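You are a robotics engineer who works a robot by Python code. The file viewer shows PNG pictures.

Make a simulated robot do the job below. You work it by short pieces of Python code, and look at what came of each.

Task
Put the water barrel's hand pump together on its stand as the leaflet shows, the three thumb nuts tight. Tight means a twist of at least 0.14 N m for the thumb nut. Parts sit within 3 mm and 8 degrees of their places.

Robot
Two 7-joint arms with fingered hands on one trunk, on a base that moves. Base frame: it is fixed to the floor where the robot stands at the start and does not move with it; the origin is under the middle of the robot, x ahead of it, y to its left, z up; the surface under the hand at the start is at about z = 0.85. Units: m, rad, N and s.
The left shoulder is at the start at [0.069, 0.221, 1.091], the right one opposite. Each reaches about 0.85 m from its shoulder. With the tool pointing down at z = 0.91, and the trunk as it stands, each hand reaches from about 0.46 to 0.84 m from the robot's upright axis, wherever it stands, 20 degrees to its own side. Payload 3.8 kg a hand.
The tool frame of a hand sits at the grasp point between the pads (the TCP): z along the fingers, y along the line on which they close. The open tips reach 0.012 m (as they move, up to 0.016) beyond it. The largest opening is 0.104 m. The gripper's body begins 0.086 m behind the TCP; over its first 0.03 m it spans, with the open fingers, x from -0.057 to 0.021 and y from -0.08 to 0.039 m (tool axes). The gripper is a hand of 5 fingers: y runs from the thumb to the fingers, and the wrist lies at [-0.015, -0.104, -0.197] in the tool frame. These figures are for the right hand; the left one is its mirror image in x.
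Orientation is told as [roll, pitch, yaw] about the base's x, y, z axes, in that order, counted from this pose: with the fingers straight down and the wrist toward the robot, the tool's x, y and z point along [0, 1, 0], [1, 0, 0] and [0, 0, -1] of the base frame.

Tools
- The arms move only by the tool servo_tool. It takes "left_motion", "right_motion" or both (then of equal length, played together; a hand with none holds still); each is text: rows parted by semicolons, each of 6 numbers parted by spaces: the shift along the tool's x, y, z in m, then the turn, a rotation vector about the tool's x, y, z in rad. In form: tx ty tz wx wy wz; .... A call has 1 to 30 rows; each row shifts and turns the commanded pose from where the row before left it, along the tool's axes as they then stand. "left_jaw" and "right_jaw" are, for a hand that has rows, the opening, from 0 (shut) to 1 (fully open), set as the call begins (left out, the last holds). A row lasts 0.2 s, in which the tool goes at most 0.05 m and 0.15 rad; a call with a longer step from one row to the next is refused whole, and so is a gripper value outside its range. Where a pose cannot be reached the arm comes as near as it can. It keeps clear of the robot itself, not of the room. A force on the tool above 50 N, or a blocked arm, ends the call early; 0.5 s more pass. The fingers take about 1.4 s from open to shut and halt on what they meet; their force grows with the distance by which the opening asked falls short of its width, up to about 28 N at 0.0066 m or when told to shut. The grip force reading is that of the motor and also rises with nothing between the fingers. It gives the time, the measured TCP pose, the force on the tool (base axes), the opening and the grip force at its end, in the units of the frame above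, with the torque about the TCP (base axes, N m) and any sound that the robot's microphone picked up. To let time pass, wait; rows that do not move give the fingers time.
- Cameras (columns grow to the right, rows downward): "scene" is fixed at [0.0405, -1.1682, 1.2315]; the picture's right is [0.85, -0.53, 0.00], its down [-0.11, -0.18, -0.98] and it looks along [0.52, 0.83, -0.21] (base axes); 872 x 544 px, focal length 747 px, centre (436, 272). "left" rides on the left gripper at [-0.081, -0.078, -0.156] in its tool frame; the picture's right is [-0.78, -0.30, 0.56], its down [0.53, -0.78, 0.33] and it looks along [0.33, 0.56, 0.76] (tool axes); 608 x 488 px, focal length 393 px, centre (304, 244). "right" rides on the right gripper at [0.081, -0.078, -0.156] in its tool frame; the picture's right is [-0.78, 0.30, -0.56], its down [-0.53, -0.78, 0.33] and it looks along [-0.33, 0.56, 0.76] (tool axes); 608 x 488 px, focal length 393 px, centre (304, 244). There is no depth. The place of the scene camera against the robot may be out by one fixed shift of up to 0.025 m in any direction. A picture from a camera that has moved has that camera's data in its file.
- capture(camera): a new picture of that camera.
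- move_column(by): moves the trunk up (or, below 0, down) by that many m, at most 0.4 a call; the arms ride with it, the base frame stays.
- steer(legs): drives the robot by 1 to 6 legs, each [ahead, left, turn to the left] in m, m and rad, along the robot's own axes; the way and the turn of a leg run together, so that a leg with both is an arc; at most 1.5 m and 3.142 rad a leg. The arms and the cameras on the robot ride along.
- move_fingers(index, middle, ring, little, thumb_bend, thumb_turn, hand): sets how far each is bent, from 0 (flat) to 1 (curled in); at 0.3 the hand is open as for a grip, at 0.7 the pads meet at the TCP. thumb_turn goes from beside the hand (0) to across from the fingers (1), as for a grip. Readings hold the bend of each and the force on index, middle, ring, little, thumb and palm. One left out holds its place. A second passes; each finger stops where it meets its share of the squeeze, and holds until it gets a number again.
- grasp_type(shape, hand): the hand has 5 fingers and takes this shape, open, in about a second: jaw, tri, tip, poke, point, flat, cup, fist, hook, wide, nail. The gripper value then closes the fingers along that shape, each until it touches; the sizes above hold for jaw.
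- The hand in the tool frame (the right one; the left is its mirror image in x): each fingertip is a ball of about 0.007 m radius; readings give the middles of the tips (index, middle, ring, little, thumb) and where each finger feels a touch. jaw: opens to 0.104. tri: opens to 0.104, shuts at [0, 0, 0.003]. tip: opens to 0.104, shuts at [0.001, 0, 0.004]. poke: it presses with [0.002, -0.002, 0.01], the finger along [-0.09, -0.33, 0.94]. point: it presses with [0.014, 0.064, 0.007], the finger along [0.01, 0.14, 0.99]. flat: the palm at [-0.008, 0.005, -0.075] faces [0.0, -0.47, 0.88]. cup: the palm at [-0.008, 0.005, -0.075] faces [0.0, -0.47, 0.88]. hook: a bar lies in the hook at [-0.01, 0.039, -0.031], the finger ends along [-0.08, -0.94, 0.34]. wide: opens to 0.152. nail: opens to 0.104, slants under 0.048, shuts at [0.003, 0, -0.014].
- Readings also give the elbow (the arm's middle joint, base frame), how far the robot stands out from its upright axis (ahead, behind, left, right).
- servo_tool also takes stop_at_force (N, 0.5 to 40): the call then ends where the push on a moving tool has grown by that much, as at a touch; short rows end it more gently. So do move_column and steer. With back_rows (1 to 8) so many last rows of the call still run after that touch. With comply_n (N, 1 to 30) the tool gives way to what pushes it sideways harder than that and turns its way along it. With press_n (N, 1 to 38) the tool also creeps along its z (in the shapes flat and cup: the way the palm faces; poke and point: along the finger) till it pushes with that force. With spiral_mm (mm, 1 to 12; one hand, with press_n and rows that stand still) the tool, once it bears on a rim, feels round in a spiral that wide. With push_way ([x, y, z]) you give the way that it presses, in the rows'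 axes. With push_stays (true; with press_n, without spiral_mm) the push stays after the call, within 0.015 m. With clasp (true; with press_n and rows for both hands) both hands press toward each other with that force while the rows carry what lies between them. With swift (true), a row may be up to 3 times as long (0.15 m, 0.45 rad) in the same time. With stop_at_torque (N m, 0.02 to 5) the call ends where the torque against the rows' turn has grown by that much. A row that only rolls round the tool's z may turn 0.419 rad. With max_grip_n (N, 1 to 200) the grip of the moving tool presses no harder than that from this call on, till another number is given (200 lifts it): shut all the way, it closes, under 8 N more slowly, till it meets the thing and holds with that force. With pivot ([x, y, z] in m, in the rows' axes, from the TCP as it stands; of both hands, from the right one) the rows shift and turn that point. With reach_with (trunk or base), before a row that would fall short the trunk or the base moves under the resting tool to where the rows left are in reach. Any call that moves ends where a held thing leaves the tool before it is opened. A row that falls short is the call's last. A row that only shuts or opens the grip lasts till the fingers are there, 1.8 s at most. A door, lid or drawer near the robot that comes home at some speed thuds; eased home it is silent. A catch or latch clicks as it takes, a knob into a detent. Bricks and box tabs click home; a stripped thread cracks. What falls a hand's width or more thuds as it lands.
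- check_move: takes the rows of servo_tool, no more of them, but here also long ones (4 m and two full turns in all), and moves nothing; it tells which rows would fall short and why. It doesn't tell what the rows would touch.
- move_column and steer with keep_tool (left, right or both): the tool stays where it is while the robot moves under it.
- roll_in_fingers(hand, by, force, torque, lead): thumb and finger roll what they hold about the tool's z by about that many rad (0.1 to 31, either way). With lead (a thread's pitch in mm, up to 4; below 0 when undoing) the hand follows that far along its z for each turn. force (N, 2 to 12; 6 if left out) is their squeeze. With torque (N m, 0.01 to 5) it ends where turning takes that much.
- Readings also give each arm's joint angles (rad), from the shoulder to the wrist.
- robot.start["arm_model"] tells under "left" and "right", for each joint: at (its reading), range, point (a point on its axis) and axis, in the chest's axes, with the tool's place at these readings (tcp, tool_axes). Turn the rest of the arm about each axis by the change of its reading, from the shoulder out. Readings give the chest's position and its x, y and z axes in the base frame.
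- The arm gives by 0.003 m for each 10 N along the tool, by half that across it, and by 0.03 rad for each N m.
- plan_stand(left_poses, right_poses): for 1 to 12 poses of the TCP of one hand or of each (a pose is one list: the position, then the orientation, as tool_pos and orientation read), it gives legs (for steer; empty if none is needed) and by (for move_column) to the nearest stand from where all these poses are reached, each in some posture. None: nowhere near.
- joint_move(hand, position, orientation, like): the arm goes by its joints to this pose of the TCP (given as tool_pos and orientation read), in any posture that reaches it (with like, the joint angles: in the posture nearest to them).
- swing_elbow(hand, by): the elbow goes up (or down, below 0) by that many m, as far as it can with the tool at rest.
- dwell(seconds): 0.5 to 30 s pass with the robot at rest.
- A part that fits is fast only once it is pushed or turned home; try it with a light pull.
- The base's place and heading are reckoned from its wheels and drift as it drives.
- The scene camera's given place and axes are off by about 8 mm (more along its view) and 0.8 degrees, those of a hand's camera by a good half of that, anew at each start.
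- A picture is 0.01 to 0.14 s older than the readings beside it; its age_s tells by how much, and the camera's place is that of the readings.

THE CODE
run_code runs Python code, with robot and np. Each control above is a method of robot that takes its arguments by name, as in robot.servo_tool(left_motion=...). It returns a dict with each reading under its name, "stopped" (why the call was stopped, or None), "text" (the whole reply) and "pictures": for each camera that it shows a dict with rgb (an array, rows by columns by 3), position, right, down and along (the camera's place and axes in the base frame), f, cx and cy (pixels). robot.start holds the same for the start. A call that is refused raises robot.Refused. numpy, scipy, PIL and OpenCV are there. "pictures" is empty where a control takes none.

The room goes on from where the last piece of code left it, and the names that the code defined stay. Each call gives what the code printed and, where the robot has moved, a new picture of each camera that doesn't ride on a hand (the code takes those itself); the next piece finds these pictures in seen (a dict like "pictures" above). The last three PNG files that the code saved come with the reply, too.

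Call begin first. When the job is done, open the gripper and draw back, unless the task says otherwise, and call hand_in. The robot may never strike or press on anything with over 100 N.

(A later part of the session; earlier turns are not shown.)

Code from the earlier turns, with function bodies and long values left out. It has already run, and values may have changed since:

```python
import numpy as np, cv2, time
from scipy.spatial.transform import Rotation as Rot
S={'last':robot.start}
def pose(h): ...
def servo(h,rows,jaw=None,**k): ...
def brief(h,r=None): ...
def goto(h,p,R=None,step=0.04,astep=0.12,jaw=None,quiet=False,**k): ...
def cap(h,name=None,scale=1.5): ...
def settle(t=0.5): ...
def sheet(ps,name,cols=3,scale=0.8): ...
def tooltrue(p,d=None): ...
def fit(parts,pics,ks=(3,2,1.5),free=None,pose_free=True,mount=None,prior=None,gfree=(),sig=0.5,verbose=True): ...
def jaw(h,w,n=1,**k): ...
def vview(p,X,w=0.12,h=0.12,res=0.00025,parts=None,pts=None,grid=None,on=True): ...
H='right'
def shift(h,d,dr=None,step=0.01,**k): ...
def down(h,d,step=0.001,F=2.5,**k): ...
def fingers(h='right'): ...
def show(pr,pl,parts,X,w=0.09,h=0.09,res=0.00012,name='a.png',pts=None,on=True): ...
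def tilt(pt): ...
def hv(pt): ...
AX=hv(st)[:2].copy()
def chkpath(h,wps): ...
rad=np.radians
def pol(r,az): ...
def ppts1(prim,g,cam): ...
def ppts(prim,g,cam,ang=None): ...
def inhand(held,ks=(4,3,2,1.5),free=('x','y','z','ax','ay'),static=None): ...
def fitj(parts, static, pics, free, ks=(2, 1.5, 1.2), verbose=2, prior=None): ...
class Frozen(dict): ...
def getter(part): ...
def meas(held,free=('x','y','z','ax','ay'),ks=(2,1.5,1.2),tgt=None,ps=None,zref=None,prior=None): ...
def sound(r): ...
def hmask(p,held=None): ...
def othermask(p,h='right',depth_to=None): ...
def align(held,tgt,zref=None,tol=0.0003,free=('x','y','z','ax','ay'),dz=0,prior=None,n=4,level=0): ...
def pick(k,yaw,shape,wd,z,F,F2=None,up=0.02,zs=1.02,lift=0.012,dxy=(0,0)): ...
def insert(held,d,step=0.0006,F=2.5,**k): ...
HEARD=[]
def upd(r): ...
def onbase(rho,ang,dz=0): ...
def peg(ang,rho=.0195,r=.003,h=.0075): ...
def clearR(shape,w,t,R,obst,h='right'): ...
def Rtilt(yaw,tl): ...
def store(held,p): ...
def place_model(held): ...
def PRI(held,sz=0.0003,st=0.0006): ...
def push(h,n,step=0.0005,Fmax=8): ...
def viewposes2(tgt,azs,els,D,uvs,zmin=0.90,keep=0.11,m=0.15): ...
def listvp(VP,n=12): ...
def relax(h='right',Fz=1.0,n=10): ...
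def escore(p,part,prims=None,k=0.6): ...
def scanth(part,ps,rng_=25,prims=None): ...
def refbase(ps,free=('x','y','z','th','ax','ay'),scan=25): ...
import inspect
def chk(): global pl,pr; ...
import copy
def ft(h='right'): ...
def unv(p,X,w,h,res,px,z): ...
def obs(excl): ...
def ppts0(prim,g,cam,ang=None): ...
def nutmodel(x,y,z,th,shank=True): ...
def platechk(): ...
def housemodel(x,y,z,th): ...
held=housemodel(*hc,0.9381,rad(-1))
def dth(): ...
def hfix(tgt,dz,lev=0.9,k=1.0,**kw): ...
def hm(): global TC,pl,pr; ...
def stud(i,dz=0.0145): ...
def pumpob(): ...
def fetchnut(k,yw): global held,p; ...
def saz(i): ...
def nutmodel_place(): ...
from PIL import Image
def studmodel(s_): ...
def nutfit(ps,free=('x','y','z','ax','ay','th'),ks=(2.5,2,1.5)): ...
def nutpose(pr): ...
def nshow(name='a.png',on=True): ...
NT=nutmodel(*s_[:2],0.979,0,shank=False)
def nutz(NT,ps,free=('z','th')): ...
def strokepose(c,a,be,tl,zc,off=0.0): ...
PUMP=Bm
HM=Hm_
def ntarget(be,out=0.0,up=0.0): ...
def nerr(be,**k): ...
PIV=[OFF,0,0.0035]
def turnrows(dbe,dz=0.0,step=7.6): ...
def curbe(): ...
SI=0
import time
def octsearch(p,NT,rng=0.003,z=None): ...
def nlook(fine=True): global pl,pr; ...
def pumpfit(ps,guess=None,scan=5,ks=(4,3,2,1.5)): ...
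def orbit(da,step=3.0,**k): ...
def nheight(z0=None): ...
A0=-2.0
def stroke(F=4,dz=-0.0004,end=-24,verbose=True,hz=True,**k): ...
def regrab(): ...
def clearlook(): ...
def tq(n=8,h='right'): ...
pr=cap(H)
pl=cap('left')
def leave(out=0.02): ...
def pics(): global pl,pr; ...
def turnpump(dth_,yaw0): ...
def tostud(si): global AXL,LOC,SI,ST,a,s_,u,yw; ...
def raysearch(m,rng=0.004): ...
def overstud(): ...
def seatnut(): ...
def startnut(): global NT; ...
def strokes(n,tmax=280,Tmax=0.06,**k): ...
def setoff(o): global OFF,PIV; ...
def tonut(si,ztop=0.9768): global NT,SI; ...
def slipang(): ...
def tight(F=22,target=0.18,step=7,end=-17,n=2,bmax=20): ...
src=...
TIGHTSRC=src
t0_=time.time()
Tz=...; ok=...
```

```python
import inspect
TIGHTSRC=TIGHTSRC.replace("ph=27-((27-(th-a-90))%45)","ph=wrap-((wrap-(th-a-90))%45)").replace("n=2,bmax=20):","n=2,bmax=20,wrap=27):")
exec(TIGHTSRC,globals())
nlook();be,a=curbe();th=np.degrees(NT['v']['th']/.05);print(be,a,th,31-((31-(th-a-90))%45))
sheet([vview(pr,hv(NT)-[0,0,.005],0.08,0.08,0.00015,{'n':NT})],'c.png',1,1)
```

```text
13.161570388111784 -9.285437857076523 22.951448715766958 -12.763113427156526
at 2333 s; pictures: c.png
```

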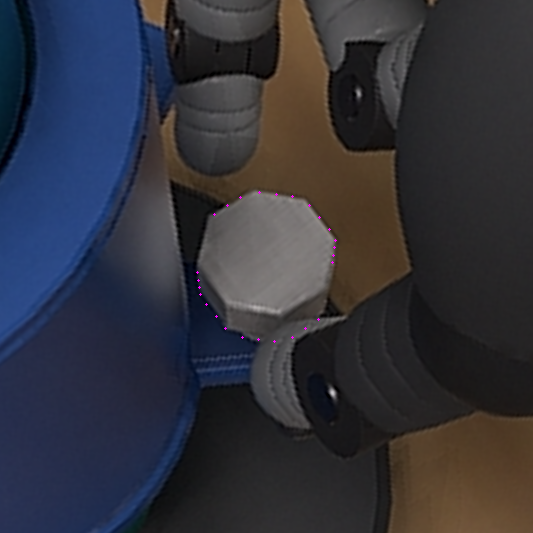

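```python
for be in [-25,-20,-17,0,20,24,28,32,36]:
    T_,R_=ntarget(be)
    print(be,clearR('tip',0.027,T_,R_,pumpob()),clearR('tip',0.0185,T_,R_,pumpob()))
print(chkpath(H,[ntarget(20),ntarget(28),ntarget(33)]))
```

```text
-25 {'hou': np.float64(1.0), 'but': np.float64(13.8)} {'hou': np.float64(1.3), 'but': np.float64(14.1)}
-20 {'hou': np.float64(2.8), 'but': np.float64(15.6)} {'hou': np.float64(2.8), 'but': np.float64(15.6)}
-17 {'hou': np.float64(3.9), 'but': np.float64(16.7)} {'hou': np.float64(3.6), 'but': np.float64(16.4)}
0 {'hou': np.float64(9.7), 'but': np.float64(22.5)} {'hou': np.float64(8.3), 'but': np.float64(21.1)}
20 {'hou': np.float64(2.8), 'but': np.float64(15.6)} {'hou': np.float64(2.8), 'but': np.float64(15.6)}
24 {'hou': np.float64(1.4), 'but': np.float64(14.2)} {'hou': np.float64(1.6), 'but': np.float64(14.4)}
28 {'hou': np.float64(-0.1), 'but': np.float64(12.7)} {'hou': np.float64(0.5), 'but': np.float64(13.3)}
32 {'hou': np.float64(-1.5), 'but': np.float64(11.3)} {'hou': np.float64(-0.6), 'but': np.float64(12.2)}
36 {'hou': np.float64(-2.9), 'but': np.float64(9.9)} {'hou': np.float64(-1.7), 'but': np.float64(11.1)}
every row is in reach
at 2333 s; pictures: scene
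```

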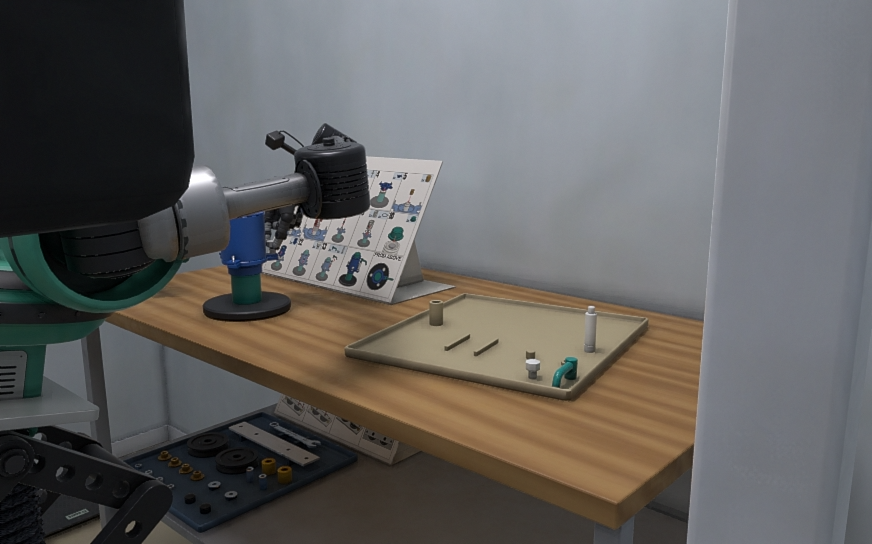

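```python
TIGHTSRC=TIGHTSRC.replace("if sl>15:","sl=(sl+15)%45-15\n        if sl>slmax:").replace("wrap=27):","wrap=27,slmax=15):")
exec(TIGHTSRC,globals())
print(tight(F=24,target=0.185,step=6,bmax=23,wrap=35,slmax=21))
```

```text
start b0 23 flats at 32
  b 17 Tz 0.063 Fr 0.3 Ft -1.7 Fz 1.1 ff [22. 24.] tipx 0.1 -1.4 touchx 0 -1 ahead 17 nut 26 off [1.1 0.7]
  b 11 Tz 0.133 Fr 0.4 Ft -2.6 Fz 0.7 ff [22.1 25.2] tipx 1.0 -1.9 touchx 1 -2 ahead 17 nut 20 off [1.1 1. ]
  b 5 Tz 0.193 Fr 1.7 Ft -3.3 Fz 0.7 ff [22.1 25.8] tipx 1.0 1.5 touchx 1 2 ahead 15 nut 12 off [2.5 0.6]
nut turned on the stud (mod 45) 13 of 18 a -10.2
(np.True_, np.float64(0.19333333333333333), False)
at 2350 s; pictures: scene, c.png
```

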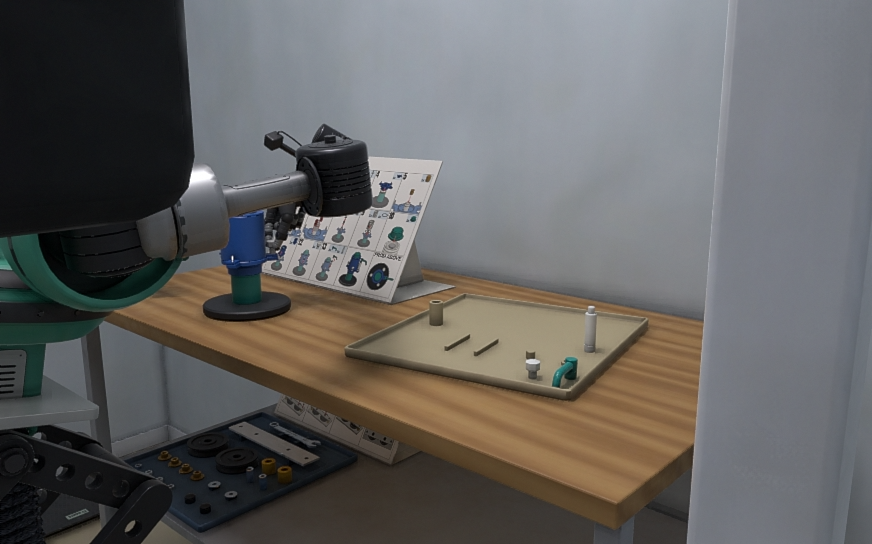

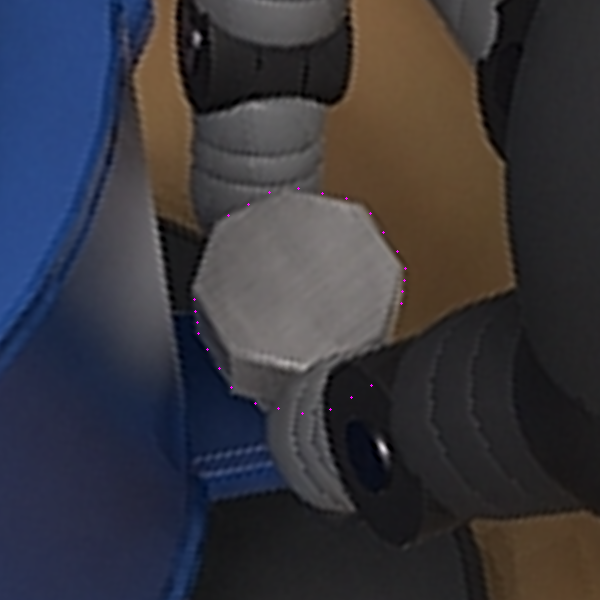

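```python
leave();brief(H)
print(np.degrees(PUMP['v']['th']/.05))
turnpump(lambda th:180-th,0.1)
print(np.degrees(PUMP['v']['th']/.05),hv(HM),stud(2))
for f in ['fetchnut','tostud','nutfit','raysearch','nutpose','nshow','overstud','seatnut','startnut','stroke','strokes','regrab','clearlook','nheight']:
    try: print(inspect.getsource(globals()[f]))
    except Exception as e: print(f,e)
```

```text
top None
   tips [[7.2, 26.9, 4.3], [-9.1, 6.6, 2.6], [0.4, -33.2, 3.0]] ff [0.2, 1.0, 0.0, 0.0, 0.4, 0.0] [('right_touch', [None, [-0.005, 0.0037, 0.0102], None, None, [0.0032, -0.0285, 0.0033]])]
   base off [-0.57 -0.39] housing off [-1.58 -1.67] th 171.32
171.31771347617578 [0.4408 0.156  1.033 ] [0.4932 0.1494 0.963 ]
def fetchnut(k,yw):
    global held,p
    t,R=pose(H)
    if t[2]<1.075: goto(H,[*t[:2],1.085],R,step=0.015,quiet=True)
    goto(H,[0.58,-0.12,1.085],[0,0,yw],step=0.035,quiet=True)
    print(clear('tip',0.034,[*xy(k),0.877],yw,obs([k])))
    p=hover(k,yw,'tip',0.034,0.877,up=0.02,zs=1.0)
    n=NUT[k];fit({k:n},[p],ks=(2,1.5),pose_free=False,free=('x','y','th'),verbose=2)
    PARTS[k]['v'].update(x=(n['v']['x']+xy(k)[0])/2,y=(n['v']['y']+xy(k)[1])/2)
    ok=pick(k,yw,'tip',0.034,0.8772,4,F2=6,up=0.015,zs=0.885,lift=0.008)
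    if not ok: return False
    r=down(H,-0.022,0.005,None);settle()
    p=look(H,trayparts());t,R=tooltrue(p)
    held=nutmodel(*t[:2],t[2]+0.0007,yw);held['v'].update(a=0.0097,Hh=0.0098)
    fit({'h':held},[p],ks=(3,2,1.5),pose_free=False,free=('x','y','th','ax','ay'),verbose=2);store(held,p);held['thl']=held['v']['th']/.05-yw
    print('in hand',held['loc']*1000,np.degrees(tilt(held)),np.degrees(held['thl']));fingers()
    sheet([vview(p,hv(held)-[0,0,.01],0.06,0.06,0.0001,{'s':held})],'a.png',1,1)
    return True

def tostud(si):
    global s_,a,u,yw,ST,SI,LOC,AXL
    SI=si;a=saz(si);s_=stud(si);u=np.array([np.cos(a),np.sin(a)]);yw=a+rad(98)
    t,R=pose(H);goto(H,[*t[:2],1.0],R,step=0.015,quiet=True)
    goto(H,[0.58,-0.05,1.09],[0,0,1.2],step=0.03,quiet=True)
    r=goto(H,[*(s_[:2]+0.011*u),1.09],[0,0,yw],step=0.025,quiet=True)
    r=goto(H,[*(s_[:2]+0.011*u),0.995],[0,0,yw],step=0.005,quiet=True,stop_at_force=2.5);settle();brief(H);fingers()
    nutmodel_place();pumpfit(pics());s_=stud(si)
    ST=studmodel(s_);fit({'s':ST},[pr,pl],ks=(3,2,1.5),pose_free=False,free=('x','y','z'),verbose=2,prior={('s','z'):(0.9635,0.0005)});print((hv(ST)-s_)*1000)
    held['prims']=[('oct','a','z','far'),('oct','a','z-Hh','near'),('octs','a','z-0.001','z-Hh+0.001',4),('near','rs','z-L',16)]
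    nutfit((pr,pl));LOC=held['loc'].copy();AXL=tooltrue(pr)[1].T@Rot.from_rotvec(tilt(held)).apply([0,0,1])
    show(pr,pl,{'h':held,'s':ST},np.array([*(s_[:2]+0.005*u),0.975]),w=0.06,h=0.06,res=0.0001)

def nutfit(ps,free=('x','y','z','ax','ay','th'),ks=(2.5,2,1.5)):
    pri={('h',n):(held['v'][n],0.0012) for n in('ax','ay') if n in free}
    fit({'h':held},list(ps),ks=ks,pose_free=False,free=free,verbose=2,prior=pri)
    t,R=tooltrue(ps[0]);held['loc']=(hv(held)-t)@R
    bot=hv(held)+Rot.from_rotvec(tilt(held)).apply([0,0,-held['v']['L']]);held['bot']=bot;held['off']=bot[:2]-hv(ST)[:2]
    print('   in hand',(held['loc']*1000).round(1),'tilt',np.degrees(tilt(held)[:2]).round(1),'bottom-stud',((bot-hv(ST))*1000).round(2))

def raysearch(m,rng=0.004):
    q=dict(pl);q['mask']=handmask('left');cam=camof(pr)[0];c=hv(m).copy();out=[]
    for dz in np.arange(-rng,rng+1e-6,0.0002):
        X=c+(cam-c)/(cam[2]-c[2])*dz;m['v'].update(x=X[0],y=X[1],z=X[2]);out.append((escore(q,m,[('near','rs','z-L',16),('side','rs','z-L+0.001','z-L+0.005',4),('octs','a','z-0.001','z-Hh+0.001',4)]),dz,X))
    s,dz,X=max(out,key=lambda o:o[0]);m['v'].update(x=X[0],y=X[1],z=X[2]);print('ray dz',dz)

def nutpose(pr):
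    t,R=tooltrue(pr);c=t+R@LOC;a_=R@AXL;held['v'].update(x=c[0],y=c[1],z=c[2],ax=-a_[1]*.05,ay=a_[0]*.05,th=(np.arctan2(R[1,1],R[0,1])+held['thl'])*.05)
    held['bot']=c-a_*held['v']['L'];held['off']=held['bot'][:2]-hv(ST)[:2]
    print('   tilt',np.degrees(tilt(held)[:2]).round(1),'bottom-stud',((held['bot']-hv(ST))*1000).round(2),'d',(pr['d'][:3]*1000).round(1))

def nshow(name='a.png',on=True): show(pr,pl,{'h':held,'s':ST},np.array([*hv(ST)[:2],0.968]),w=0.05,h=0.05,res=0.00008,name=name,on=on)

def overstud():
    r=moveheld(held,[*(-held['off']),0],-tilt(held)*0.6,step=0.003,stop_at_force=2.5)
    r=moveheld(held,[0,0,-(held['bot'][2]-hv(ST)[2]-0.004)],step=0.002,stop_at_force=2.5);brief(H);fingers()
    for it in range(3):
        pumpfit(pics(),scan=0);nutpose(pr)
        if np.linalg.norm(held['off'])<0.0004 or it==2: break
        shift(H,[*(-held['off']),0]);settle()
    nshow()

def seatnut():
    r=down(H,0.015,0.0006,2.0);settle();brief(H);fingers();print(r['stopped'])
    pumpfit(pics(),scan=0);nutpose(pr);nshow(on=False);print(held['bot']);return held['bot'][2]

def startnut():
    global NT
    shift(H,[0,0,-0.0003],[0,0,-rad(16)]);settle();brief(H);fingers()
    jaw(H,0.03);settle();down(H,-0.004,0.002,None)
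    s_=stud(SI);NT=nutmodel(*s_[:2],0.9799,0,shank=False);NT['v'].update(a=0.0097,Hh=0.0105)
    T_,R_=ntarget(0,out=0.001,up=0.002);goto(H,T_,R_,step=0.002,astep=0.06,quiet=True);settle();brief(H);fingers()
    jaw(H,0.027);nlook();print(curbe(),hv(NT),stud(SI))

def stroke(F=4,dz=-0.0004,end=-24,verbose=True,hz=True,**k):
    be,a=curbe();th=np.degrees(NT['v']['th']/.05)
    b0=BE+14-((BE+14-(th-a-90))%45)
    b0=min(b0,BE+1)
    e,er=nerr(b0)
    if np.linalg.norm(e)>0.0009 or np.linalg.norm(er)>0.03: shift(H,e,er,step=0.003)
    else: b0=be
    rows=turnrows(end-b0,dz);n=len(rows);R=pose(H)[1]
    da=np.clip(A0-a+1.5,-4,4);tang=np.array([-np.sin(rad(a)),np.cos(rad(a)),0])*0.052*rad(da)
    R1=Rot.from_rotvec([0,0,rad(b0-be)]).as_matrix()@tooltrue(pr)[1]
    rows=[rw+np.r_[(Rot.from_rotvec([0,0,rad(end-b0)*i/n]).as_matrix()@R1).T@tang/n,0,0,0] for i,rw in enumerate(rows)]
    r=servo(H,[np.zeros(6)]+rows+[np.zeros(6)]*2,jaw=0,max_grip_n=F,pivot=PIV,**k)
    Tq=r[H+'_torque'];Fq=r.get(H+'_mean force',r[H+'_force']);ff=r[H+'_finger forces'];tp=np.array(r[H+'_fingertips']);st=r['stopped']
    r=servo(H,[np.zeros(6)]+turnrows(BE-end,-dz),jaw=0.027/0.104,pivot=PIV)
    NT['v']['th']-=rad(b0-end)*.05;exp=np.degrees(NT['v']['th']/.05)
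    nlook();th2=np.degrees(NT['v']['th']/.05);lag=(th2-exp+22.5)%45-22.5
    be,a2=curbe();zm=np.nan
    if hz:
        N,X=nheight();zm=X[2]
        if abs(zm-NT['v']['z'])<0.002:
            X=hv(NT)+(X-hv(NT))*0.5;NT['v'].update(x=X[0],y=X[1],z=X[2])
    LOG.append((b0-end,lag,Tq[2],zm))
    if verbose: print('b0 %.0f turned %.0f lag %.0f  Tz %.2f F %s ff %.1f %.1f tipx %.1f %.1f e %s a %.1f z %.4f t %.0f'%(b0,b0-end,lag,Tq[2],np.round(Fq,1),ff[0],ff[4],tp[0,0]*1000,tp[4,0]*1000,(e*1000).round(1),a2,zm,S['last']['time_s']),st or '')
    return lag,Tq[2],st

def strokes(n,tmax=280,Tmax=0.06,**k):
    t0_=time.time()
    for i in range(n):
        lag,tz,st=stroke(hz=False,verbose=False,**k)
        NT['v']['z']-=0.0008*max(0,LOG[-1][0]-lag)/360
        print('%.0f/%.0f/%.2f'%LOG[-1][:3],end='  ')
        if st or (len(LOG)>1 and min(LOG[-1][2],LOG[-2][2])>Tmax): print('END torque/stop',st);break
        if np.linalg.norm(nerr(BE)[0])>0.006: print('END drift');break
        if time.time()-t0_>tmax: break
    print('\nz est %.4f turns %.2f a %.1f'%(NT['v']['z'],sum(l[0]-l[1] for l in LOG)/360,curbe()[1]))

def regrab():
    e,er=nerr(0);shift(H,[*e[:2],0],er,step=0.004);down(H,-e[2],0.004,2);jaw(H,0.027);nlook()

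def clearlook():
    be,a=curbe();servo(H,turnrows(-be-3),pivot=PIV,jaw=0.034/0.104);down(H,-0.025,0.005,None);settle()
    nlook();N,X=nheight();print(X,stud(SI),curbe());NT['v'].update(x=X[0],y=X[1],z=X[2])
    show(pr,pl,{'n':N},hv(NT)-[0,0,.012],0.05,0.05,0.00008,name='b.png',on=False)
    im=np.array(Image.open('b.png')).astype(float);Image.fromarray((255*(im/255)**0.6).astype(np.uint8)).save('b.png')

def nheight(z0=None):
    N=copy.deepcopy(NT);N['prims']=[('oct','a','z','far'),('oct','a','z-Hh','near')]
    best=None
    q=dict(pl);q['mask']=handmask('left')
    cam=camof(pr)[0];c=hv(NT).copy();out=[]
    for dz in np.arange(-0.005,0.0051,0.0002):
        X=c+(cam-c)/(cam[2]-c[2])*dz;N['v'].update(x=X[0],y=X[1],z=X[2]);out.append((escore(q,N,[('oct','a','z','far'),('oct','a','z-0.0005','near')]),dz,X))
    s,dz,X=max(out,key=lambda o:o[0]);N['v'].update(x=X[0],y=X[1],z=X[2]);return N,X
at 2379 s; pictures: scene
```

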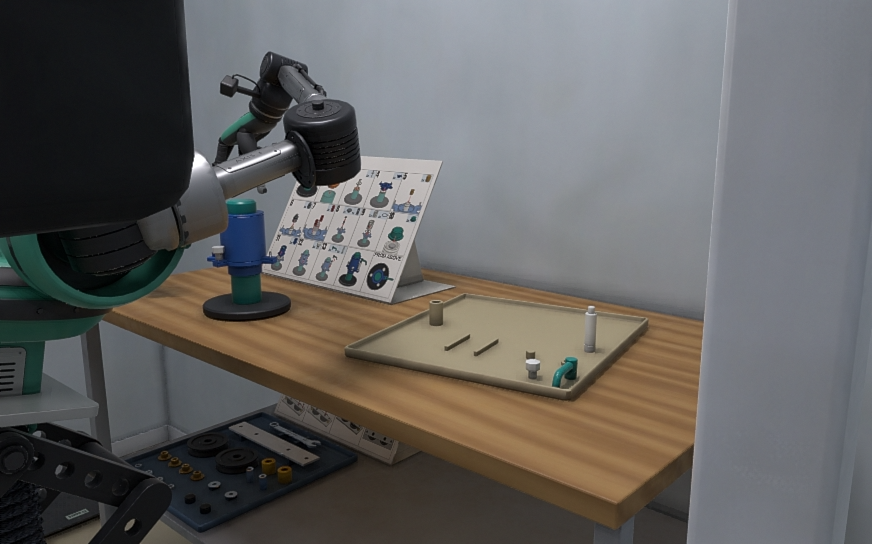

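```python
show(pr,pl,{'p':PUMP},np.array([*AX[:2],0.98]),w=0.17,h=0.19,res=0.0003,name='b.png',on=False)
print(fetchnut('nut3',1.03))
```

```text
(np.float64(0.026743859702213525), 'spout')
hover err mm [-1.46 -0.51 -1.93] mrad [1.4 1.5 0.5] d [ 0.2 -0.5  0.1 -0.  -0.   0. ]
hover err mm [-0.14 -0.09  0.41] mrad [1.1 2.6 0.6] d [-0.1  0.   0.   0.  -0.  -0. ]
right t 2389.0 p [0.6598, -0.4142, 0.8958] o [-0.003, 0.0, 1.03] F [-0.4, 0.2, -0.3] T [0.04, 0.0, -0.02] w 0.0331 g 0.0 stop None
nut3     x=660.0(0.1) y=-414.5(0.1) z=878.0 th=-33.2(1.4) ax=0.0 ay=0.0 a=9.7 Hh=9.8 rs=6.0 L=22.5 | n 24 med 0.17
hover err mm [-1.54 -0.17 -0.58] mrad [1.3 2.  1.3] d [ 0.2  0.3  0.3  0.  -0.  -0. ]
hover err mm [-0.68 -0.02  0.19] mrad [1.7 1.9 0.2] d [ 0.4 -0.7  0.3 -0.  -0.   0. ]
hover err mm [0.79 0.4  0.36] mrad [0.2 1.9 0.9] d [ 0.7 -0.9  0.4 -0.  -0.  -0. ]
right t 2392.4 p [0.659, -0.4143, 0.8907] o [-0.003, -0.001, 1.029] F [0.2, 0.2, 0.7] T [0.01, 0.01, 0.0] w 0.0331 g 0.1 stop None
at grasp err [ 0.36 -0.7  -0.26]
right t 2397.0 p [0.6593, -0.4133, 0.8777] o [-0.003, -0.001, 1.029] F [0.0, -0.3, 0.5] T [0.0, 0.0, 0.02] w 0.0105 g 4.4 stop None
   tips [[0.2, 12.5, 5.1], [-9.4, -2.9, -55.0], [-0.1, -17.8, 3.2]] ff [5.5, 0.1, 0.1, 0.0, 5.3, 0.0] [('right_touch', [[-0.0005, 0.01, 0.0054], None, None, None, [-0.0006, -0.0111, 0.0043]])]
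right t 2398.7 p [0.6593, -0.4135, 0.8773] o [-0.003, -0.001, 1.029] F [-0.3, -1.2, -0.3] T [-0.01, -0.01, 0.01] w 0.0126 g 5.6 stop None
   tips [[1.2, 12.9, 3.5], [-9.2, -2.3, -57.9], [0.5, -17.2, 3.2]] ff [7.4, 0.0, 0.0, 0.0, 7.6, 0.0] [('right_touch', [[0.0003, 0.0088, 0.0048], None, None, None, [0.0007, -0.0121, 0.0027]])]
   tips [[1.2, 12.9, 3.5], [-9.2, -2.3, -57.9], [0.5, -17.2, 3.2]] ff [7.3, 0.0, 0.0, 0.0, 7.3, 0.0] [('right_touch', [[0.0014, 0.0085, 0.0051], None, None, None, [-0.0005, -0.0113, 0.003]])]
h        x=658.6(0.2) y=-415.8(0.2) z=908.1 th=45.5(1.8) ax=0.4(0.8) ay=0.1(0.8) a=9.7 Hh=9.8 rs=6.0 L=22.5 | n 21 med 0.09
in hand [-0.5785 -2.1052 -0.6959] [0.4439 0.0855 0.    ] -6.835596729016634
   tips [[1.2, 12.9, 3.5], [-9.2, -2.3, -57.9], [0.5, -17.2, 3.2]] ff [7.2, 0.1, 0.1, 0.1, 7.5, 0.0] [('right_touch', [[0.001, 0.0089, 0.0051], None, None, None, [-0.0002, -0.0117, 0.0033]])]
True
at 2402 s; pictures: scene, b.png, a.png
```

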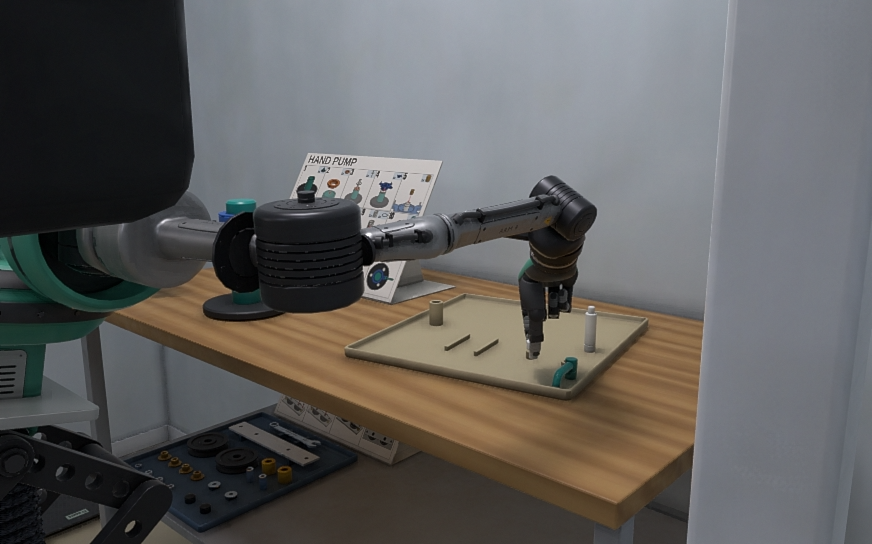

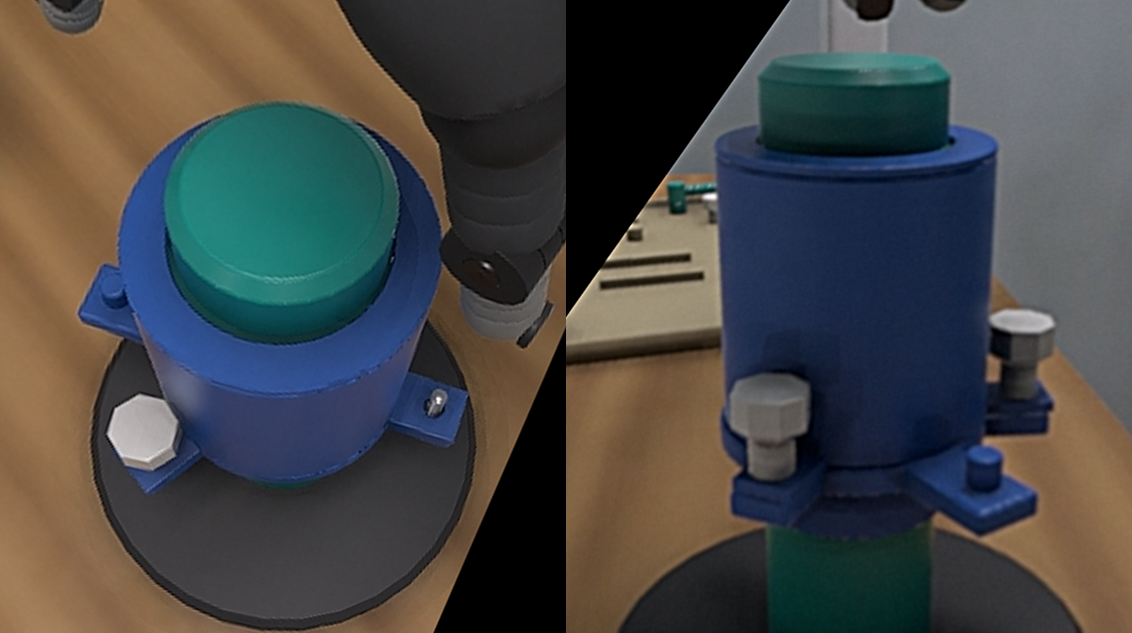

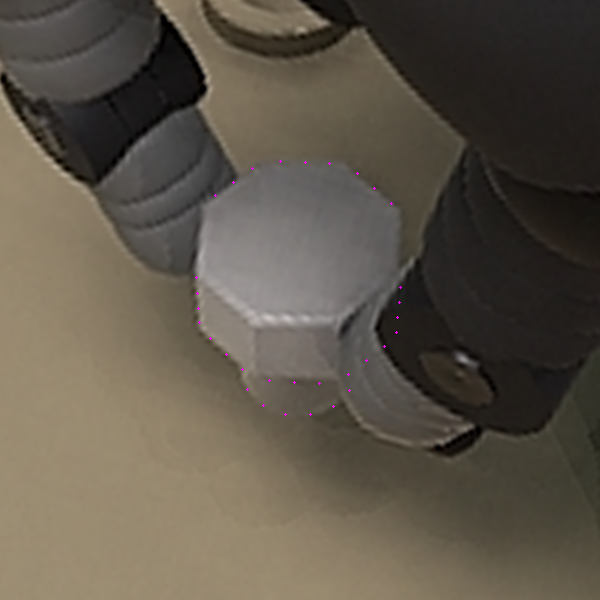

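```python
tostud(2)
```

```text
right t 2415.5 p [0.5057, 0.1481, 0.9968] o [-0.002, 0.003, 1.566] F [-0.4, 0.9, -0.1] T [-0.01, -0.01, -0.01] w 0.0128 g 5.6 stop None
   tips [[-0.3, 13.2, 5.7], [-9.1, -1.5, -59.7], [-0.5, -17.8, 3.4]] ff [7.1, 0.0, 0.0, 0.0, 7.2, 0.0] [('right_touch', [[-0.0001, 0.0092, 0.0055], None, None, None, [-0.0001, -0.0125, 0.0031]])]
   base off [-0.59 -0.57] housing off [-1.48 -1.77] th 177.07
s        x=495.6(0.4) y=154.9(0.4) z=964.0(0.2) r=2.4 | n 13 med 0.16
[1.8629 0.5025 1.005 ]
h        x=506.2(0.1) y=146.3(0.2) z=997.7(0.1) th=71.9(1.8) ax=-0.2(0.6) ay=0.3(0.5) a=9.7 Hh=9.8 rs=6.0 L=22.5 | n 42 med 0.33
   in hand [-0.8 -2.1 -1.3] tilt [-0.2  0.3] bottom-stud [10.47 -8.7  11.25]
at 2416 s; pictures: scene, a.png
```

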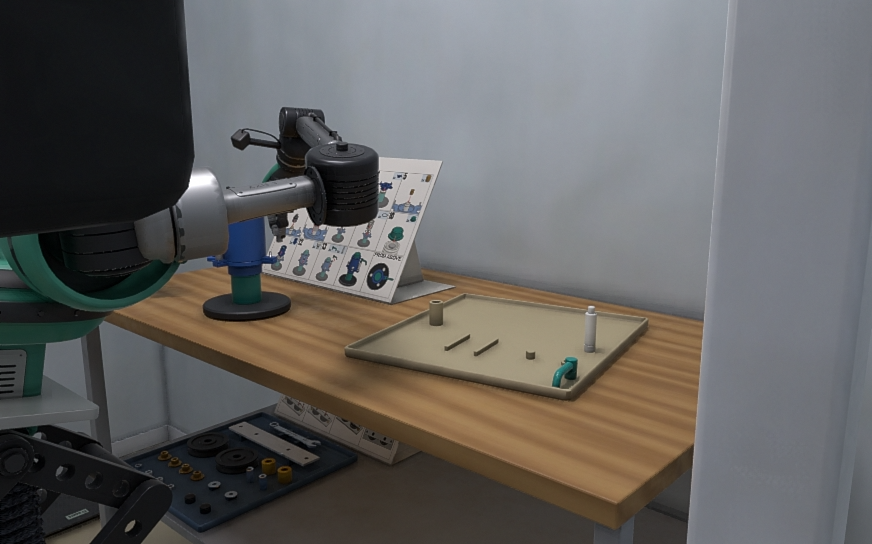

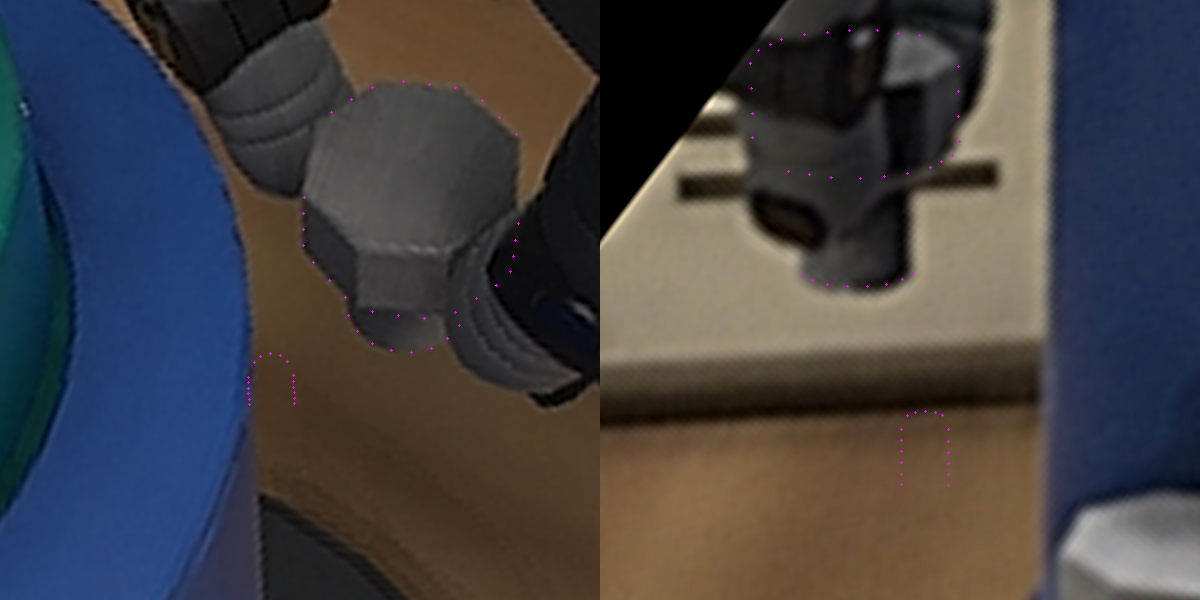

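```python
th_before=np.degrees(PUMP['v']['th']/.05)
show(pr,pl,{'p':PUMP},np.array([*AX[:2],0.98]),w=0.19,h=0.19,res=0.0003,name='b.png',on=False)
Image.fromarray(pr['rgb']).save('a.png')
```

```text
at 2416 s; pictures: b.png, a.png
```

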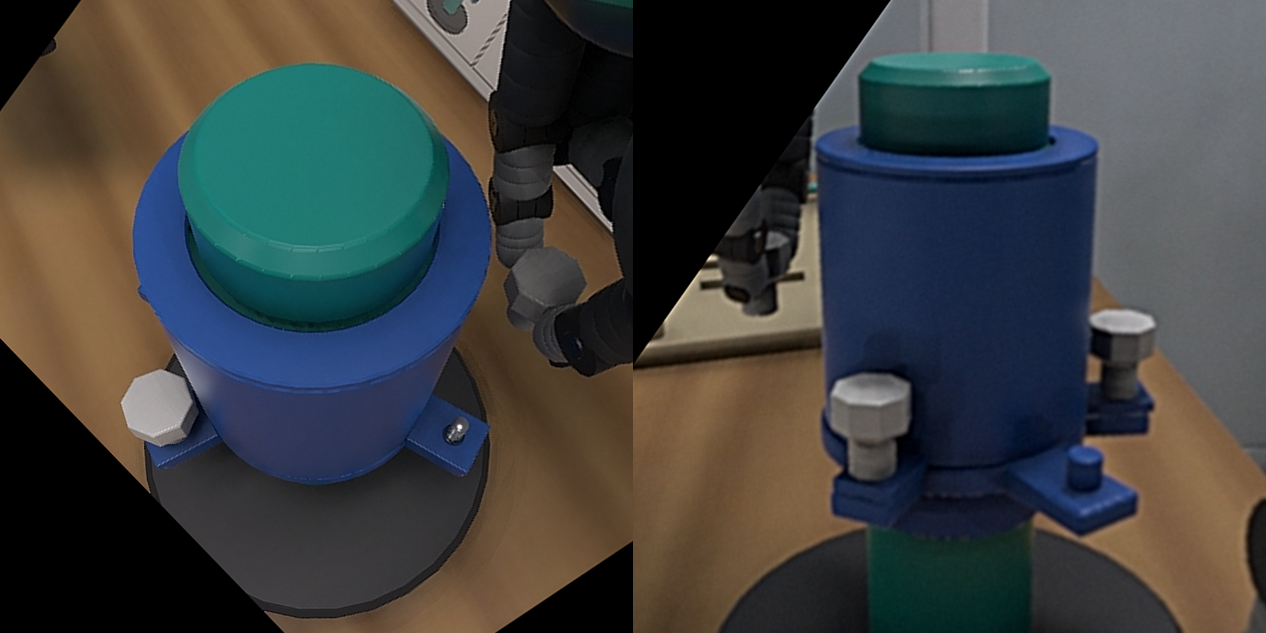

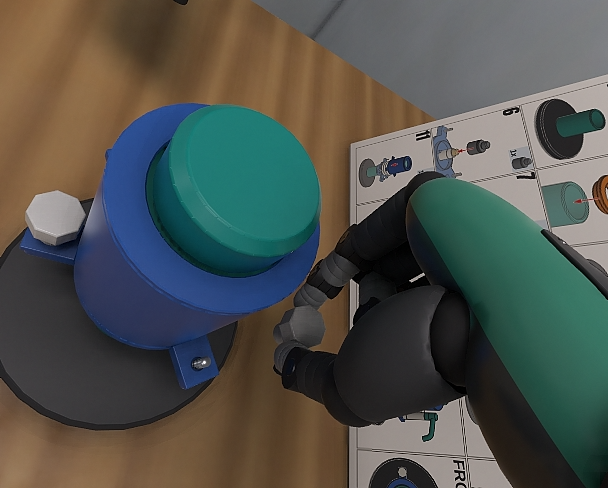

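```python
pumpfit([pr,pl],guess=138,scan=15)
s_=stud(2);print(s_,np.degrees(saz(2)))
ST=studmodel(s_);fit({'s':ST},[pr],ks=(3,2,1.5),pose_free=False,free=('x','y','z'),verbose=2,prior={('s','z'):(0.9635,0.0003)});print((hv(ST)-s_)*1000)
raysearch(held);held['prims']=held['prims']+[('side','rs','z-L+0.001','z-L+0.005',4)]
nutfit((pr,pl));LOC=held['loc'].copy();AXL=tooltrue(pr)[1].T@Rot.from_rotvec(tilt(held)).apply([0,0,1])
show(pr,pl,{'p':PUMP,'s':ST,'h':held},np.array([*AX[:2],0.98]),w=0.19,h=0.15,res=0.00025,name='b.png')
sheet([vview(pr,hv(ST),0.04,0.04,0.00007,{'s':ST}),vview(pl,hv(held)-[0,0,.01],0.04,0.04,0.00007,{'s':held})],'a.png',2,1)
```

```text
base off [-0.54 -0.58] housing off [-1.48 -1.77] th 135.36
[0.4788 0.1205 0.963 ] -44.64246845384496
s        x=484.1(0.2) y=124.5(0.5) z=963.5(0.3) r=2.4 | n 4 med 0.46
[5.2418 4.0325 0.516 ]
ray dz -0.0007999999999999986
h        x=506.3(0.2) y=146.5(0.2) z=997.4(0.1) th=72.1(1.8) ax=-0.3(0.6) ay=0.0(0.5) a=9.7 Hh=9.8 rs=6.0 L=22.5 | n 51 med 0.38
   in hand [-0.8 -1.9 -1. ] tilt [-0.3  0. ] bottom-stud [22.18 21.86 11.38]
at 2416 s; pictures: b.png, a.png
```

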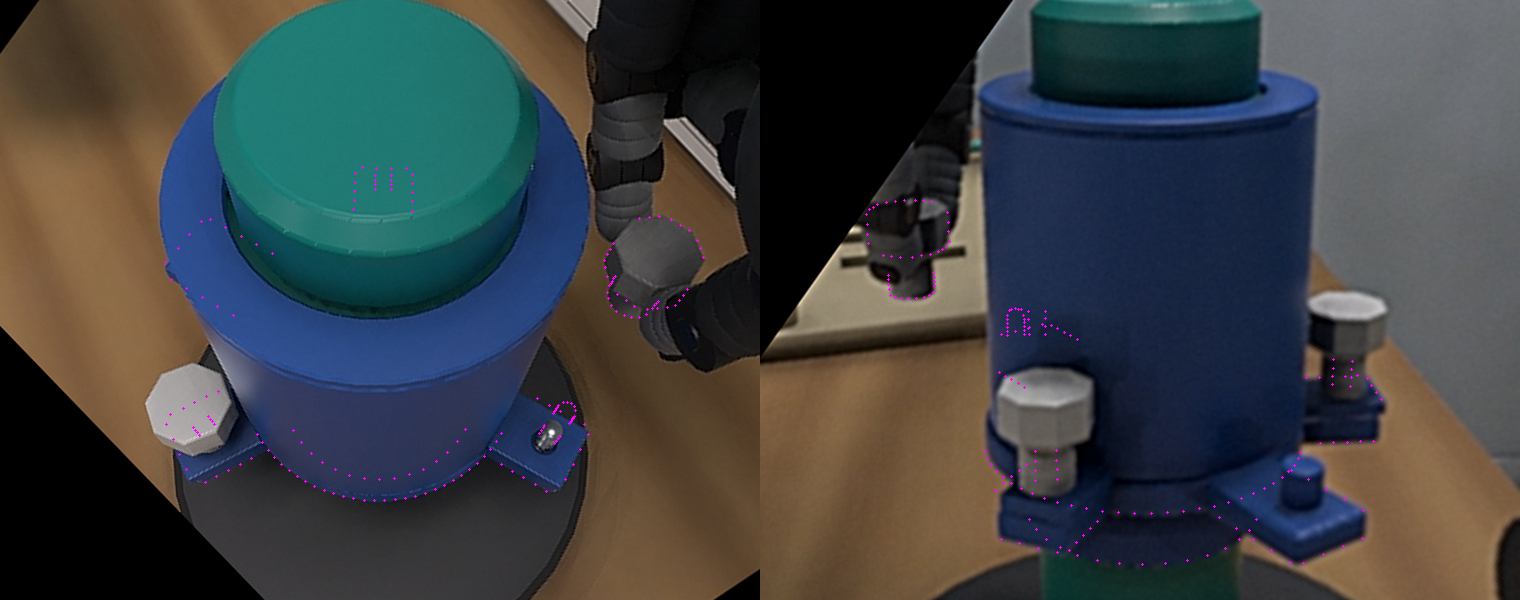

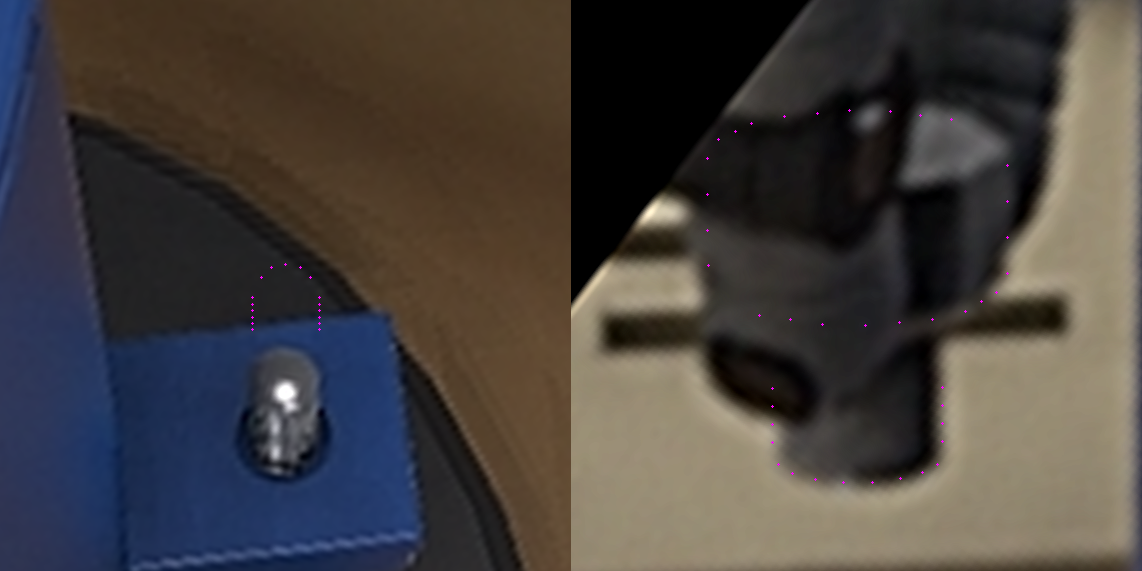

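```python
SI=2;a=saz(2);s_=stud(2);u=np.array([np.cos(a),np.sin(a)]);yw=a+rad(98)
t,R=pose(H);a0=np.arctan2(*(t[:2]-AX)[::-1])
for aa in np.linspace(a0,a,5)[1:]:
    goto(H,[*(hv(HM)[:2]+0.065*np.array([np.cos(aa),np.sin(aa)])),0.996],[0,0,aa+rad(98)],step=0.005,quiet=True,stop_at_force=2.5)
settle();brief(H);fingers()
pumpfit(pics(),scan=3);s_=stud(2);ST=studmodel(s_);ST['v']['z']=0.9635
nutpose(pr)
sheet([vview(pr,hv(ST),0.05,0.05,0.00007,{'s':ST,'h':held}),vview(pr,hv(ST),0.05,0.05,0.00007,{})],'a.png',2,1)
```

```text
right t 2420.2 p [0.4863, 0.1105, 0.9959] o [0.005, -0.002, 0.925] F [0.6, 0.4, -0.3] T [-0.01, -0.01, -0.02] w 0.0128 g 6.7 stop None
   tips [[-0.3, 13.2, 5.7], [-9.1, -1.5, -59.7], [-0.5, -17.8, 3.4]] ff [7.1, 0.0, 0.0, 0.0, 7.2, 0.1] [('right_touch', [[0.0002, 0.0088, 0.005], None, None, None, [0.0002, -0.0117, 0.003]])]
   base off [-0.68 -0.41] housing off [-1.5  -1.52] th 135.39
   tilt [0.3 0.4] bottom-stud [  7.38 -12.59  10.72] d [ 0.4 -0.6 -0.1]
at 2420 s; pictures: scene, a.png
```

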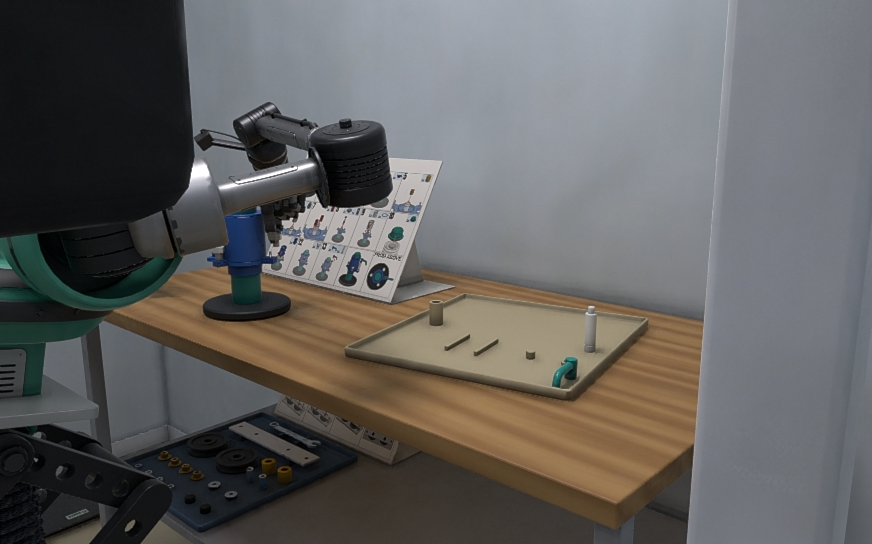

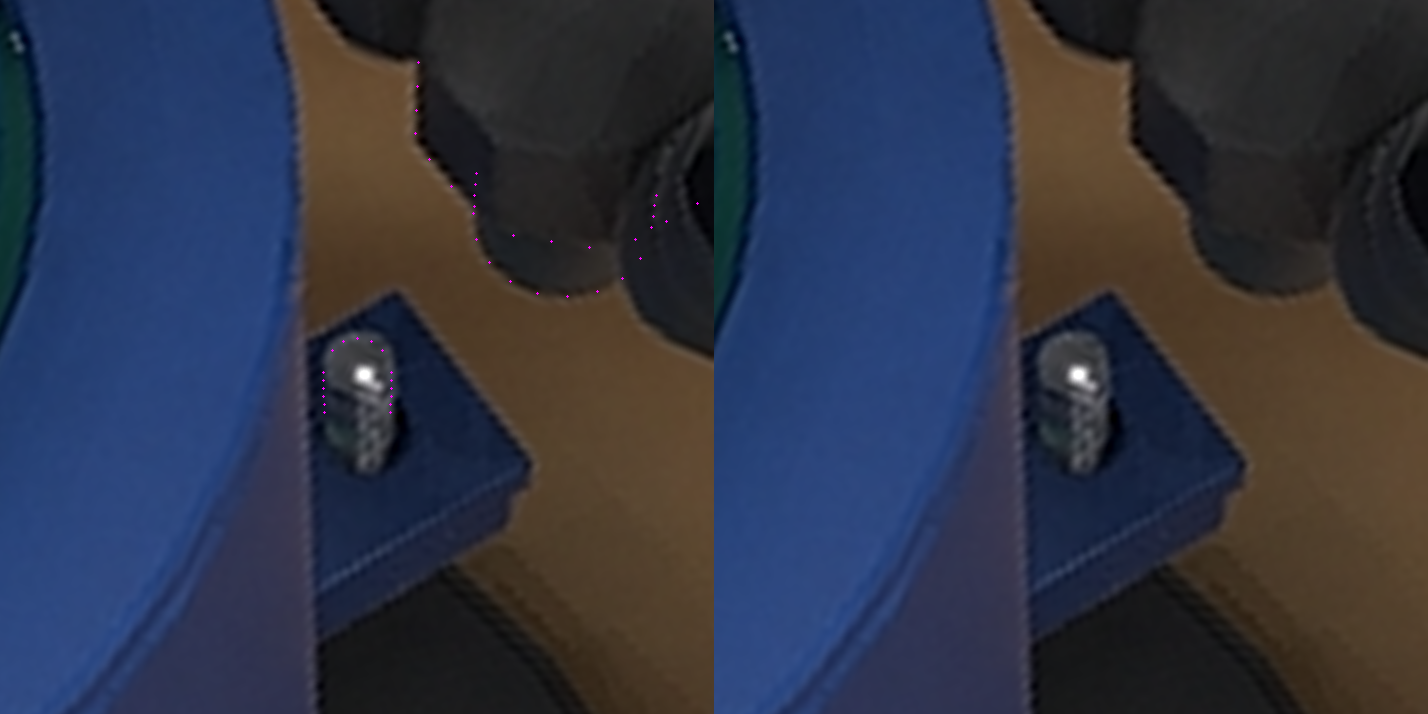

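```python
fit({'s':ST},[pr],ks=(1.5,1.2),pose_free=False,free=('x','y'),verbose=2,prior={('s','x'):(s_[0],0.0004),('s','y'):(s_[1],0.0004)});print((hv(ST)-s_)*1000)
nutpose(pr)
overstud()
sheet([vview(pr,hv(ST),0.05,0.05,0.00007,{'s':ST,'h':held}),vview(pr,hv(ST),0.05,0.05,0.00007,{})],'a.png',2,1)
```

```text
s        x=479.2(0.2) y=120.6(0.1) z=963.5 r=2.4 | n 14 med 0.12
[ 0.4627 -0.0628  0.5156]
   tilt [0.3 0.4] bottom-stud [  6.92 -12.53  10.72] d [ 0.4 -0.6 -0.1]
right t 2423.8 p [0.4785, 0.1226, 0.9895] o [-0.005, 0.0, 0.926] F [-0.1, 0.2, -0.2] T [0.0, 0.01, -0.01] w 0.0128 g 5.6 stop None
   tips [[-0.3, 13.2, 5.7], [-9.1, -1.5, -59.7], [-0.5, -17.8, 3.4]] ff [7.1, 0.0, 0.0, 0.0, 7.3, 0.0] [('right_touch', [[-0.0001, 0.0094, 0.005], None, None, None, [-0.0001, -0.0122, 0.002]])]
   base off [-0.38 -0.46] housing off [-1.61 -1.33] th 135.49
   tilt [-0.1 -0. ] bottom-stud [-0.42 -0.83  4.51] d [ 1.  -0.4 -0.1]
   base off [-0.49 -0.71] housing off [-1.53 -1.55] th 135.53
   tilt [-0.1 -0. ] bottom-stud [0.49 0.03 3.26] d [ 0.5 -0.2  0.1]
   base off [-0.32 -0.7 ] housing off [-1.5  -1.55] th 135.52
   tilt [-0.1 -0. ] bottom-stud [0.61 0.06 3.4 ] d [ 0.5 -0.2  0.2]
at 2426 s; pictures: scene, a.png
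```

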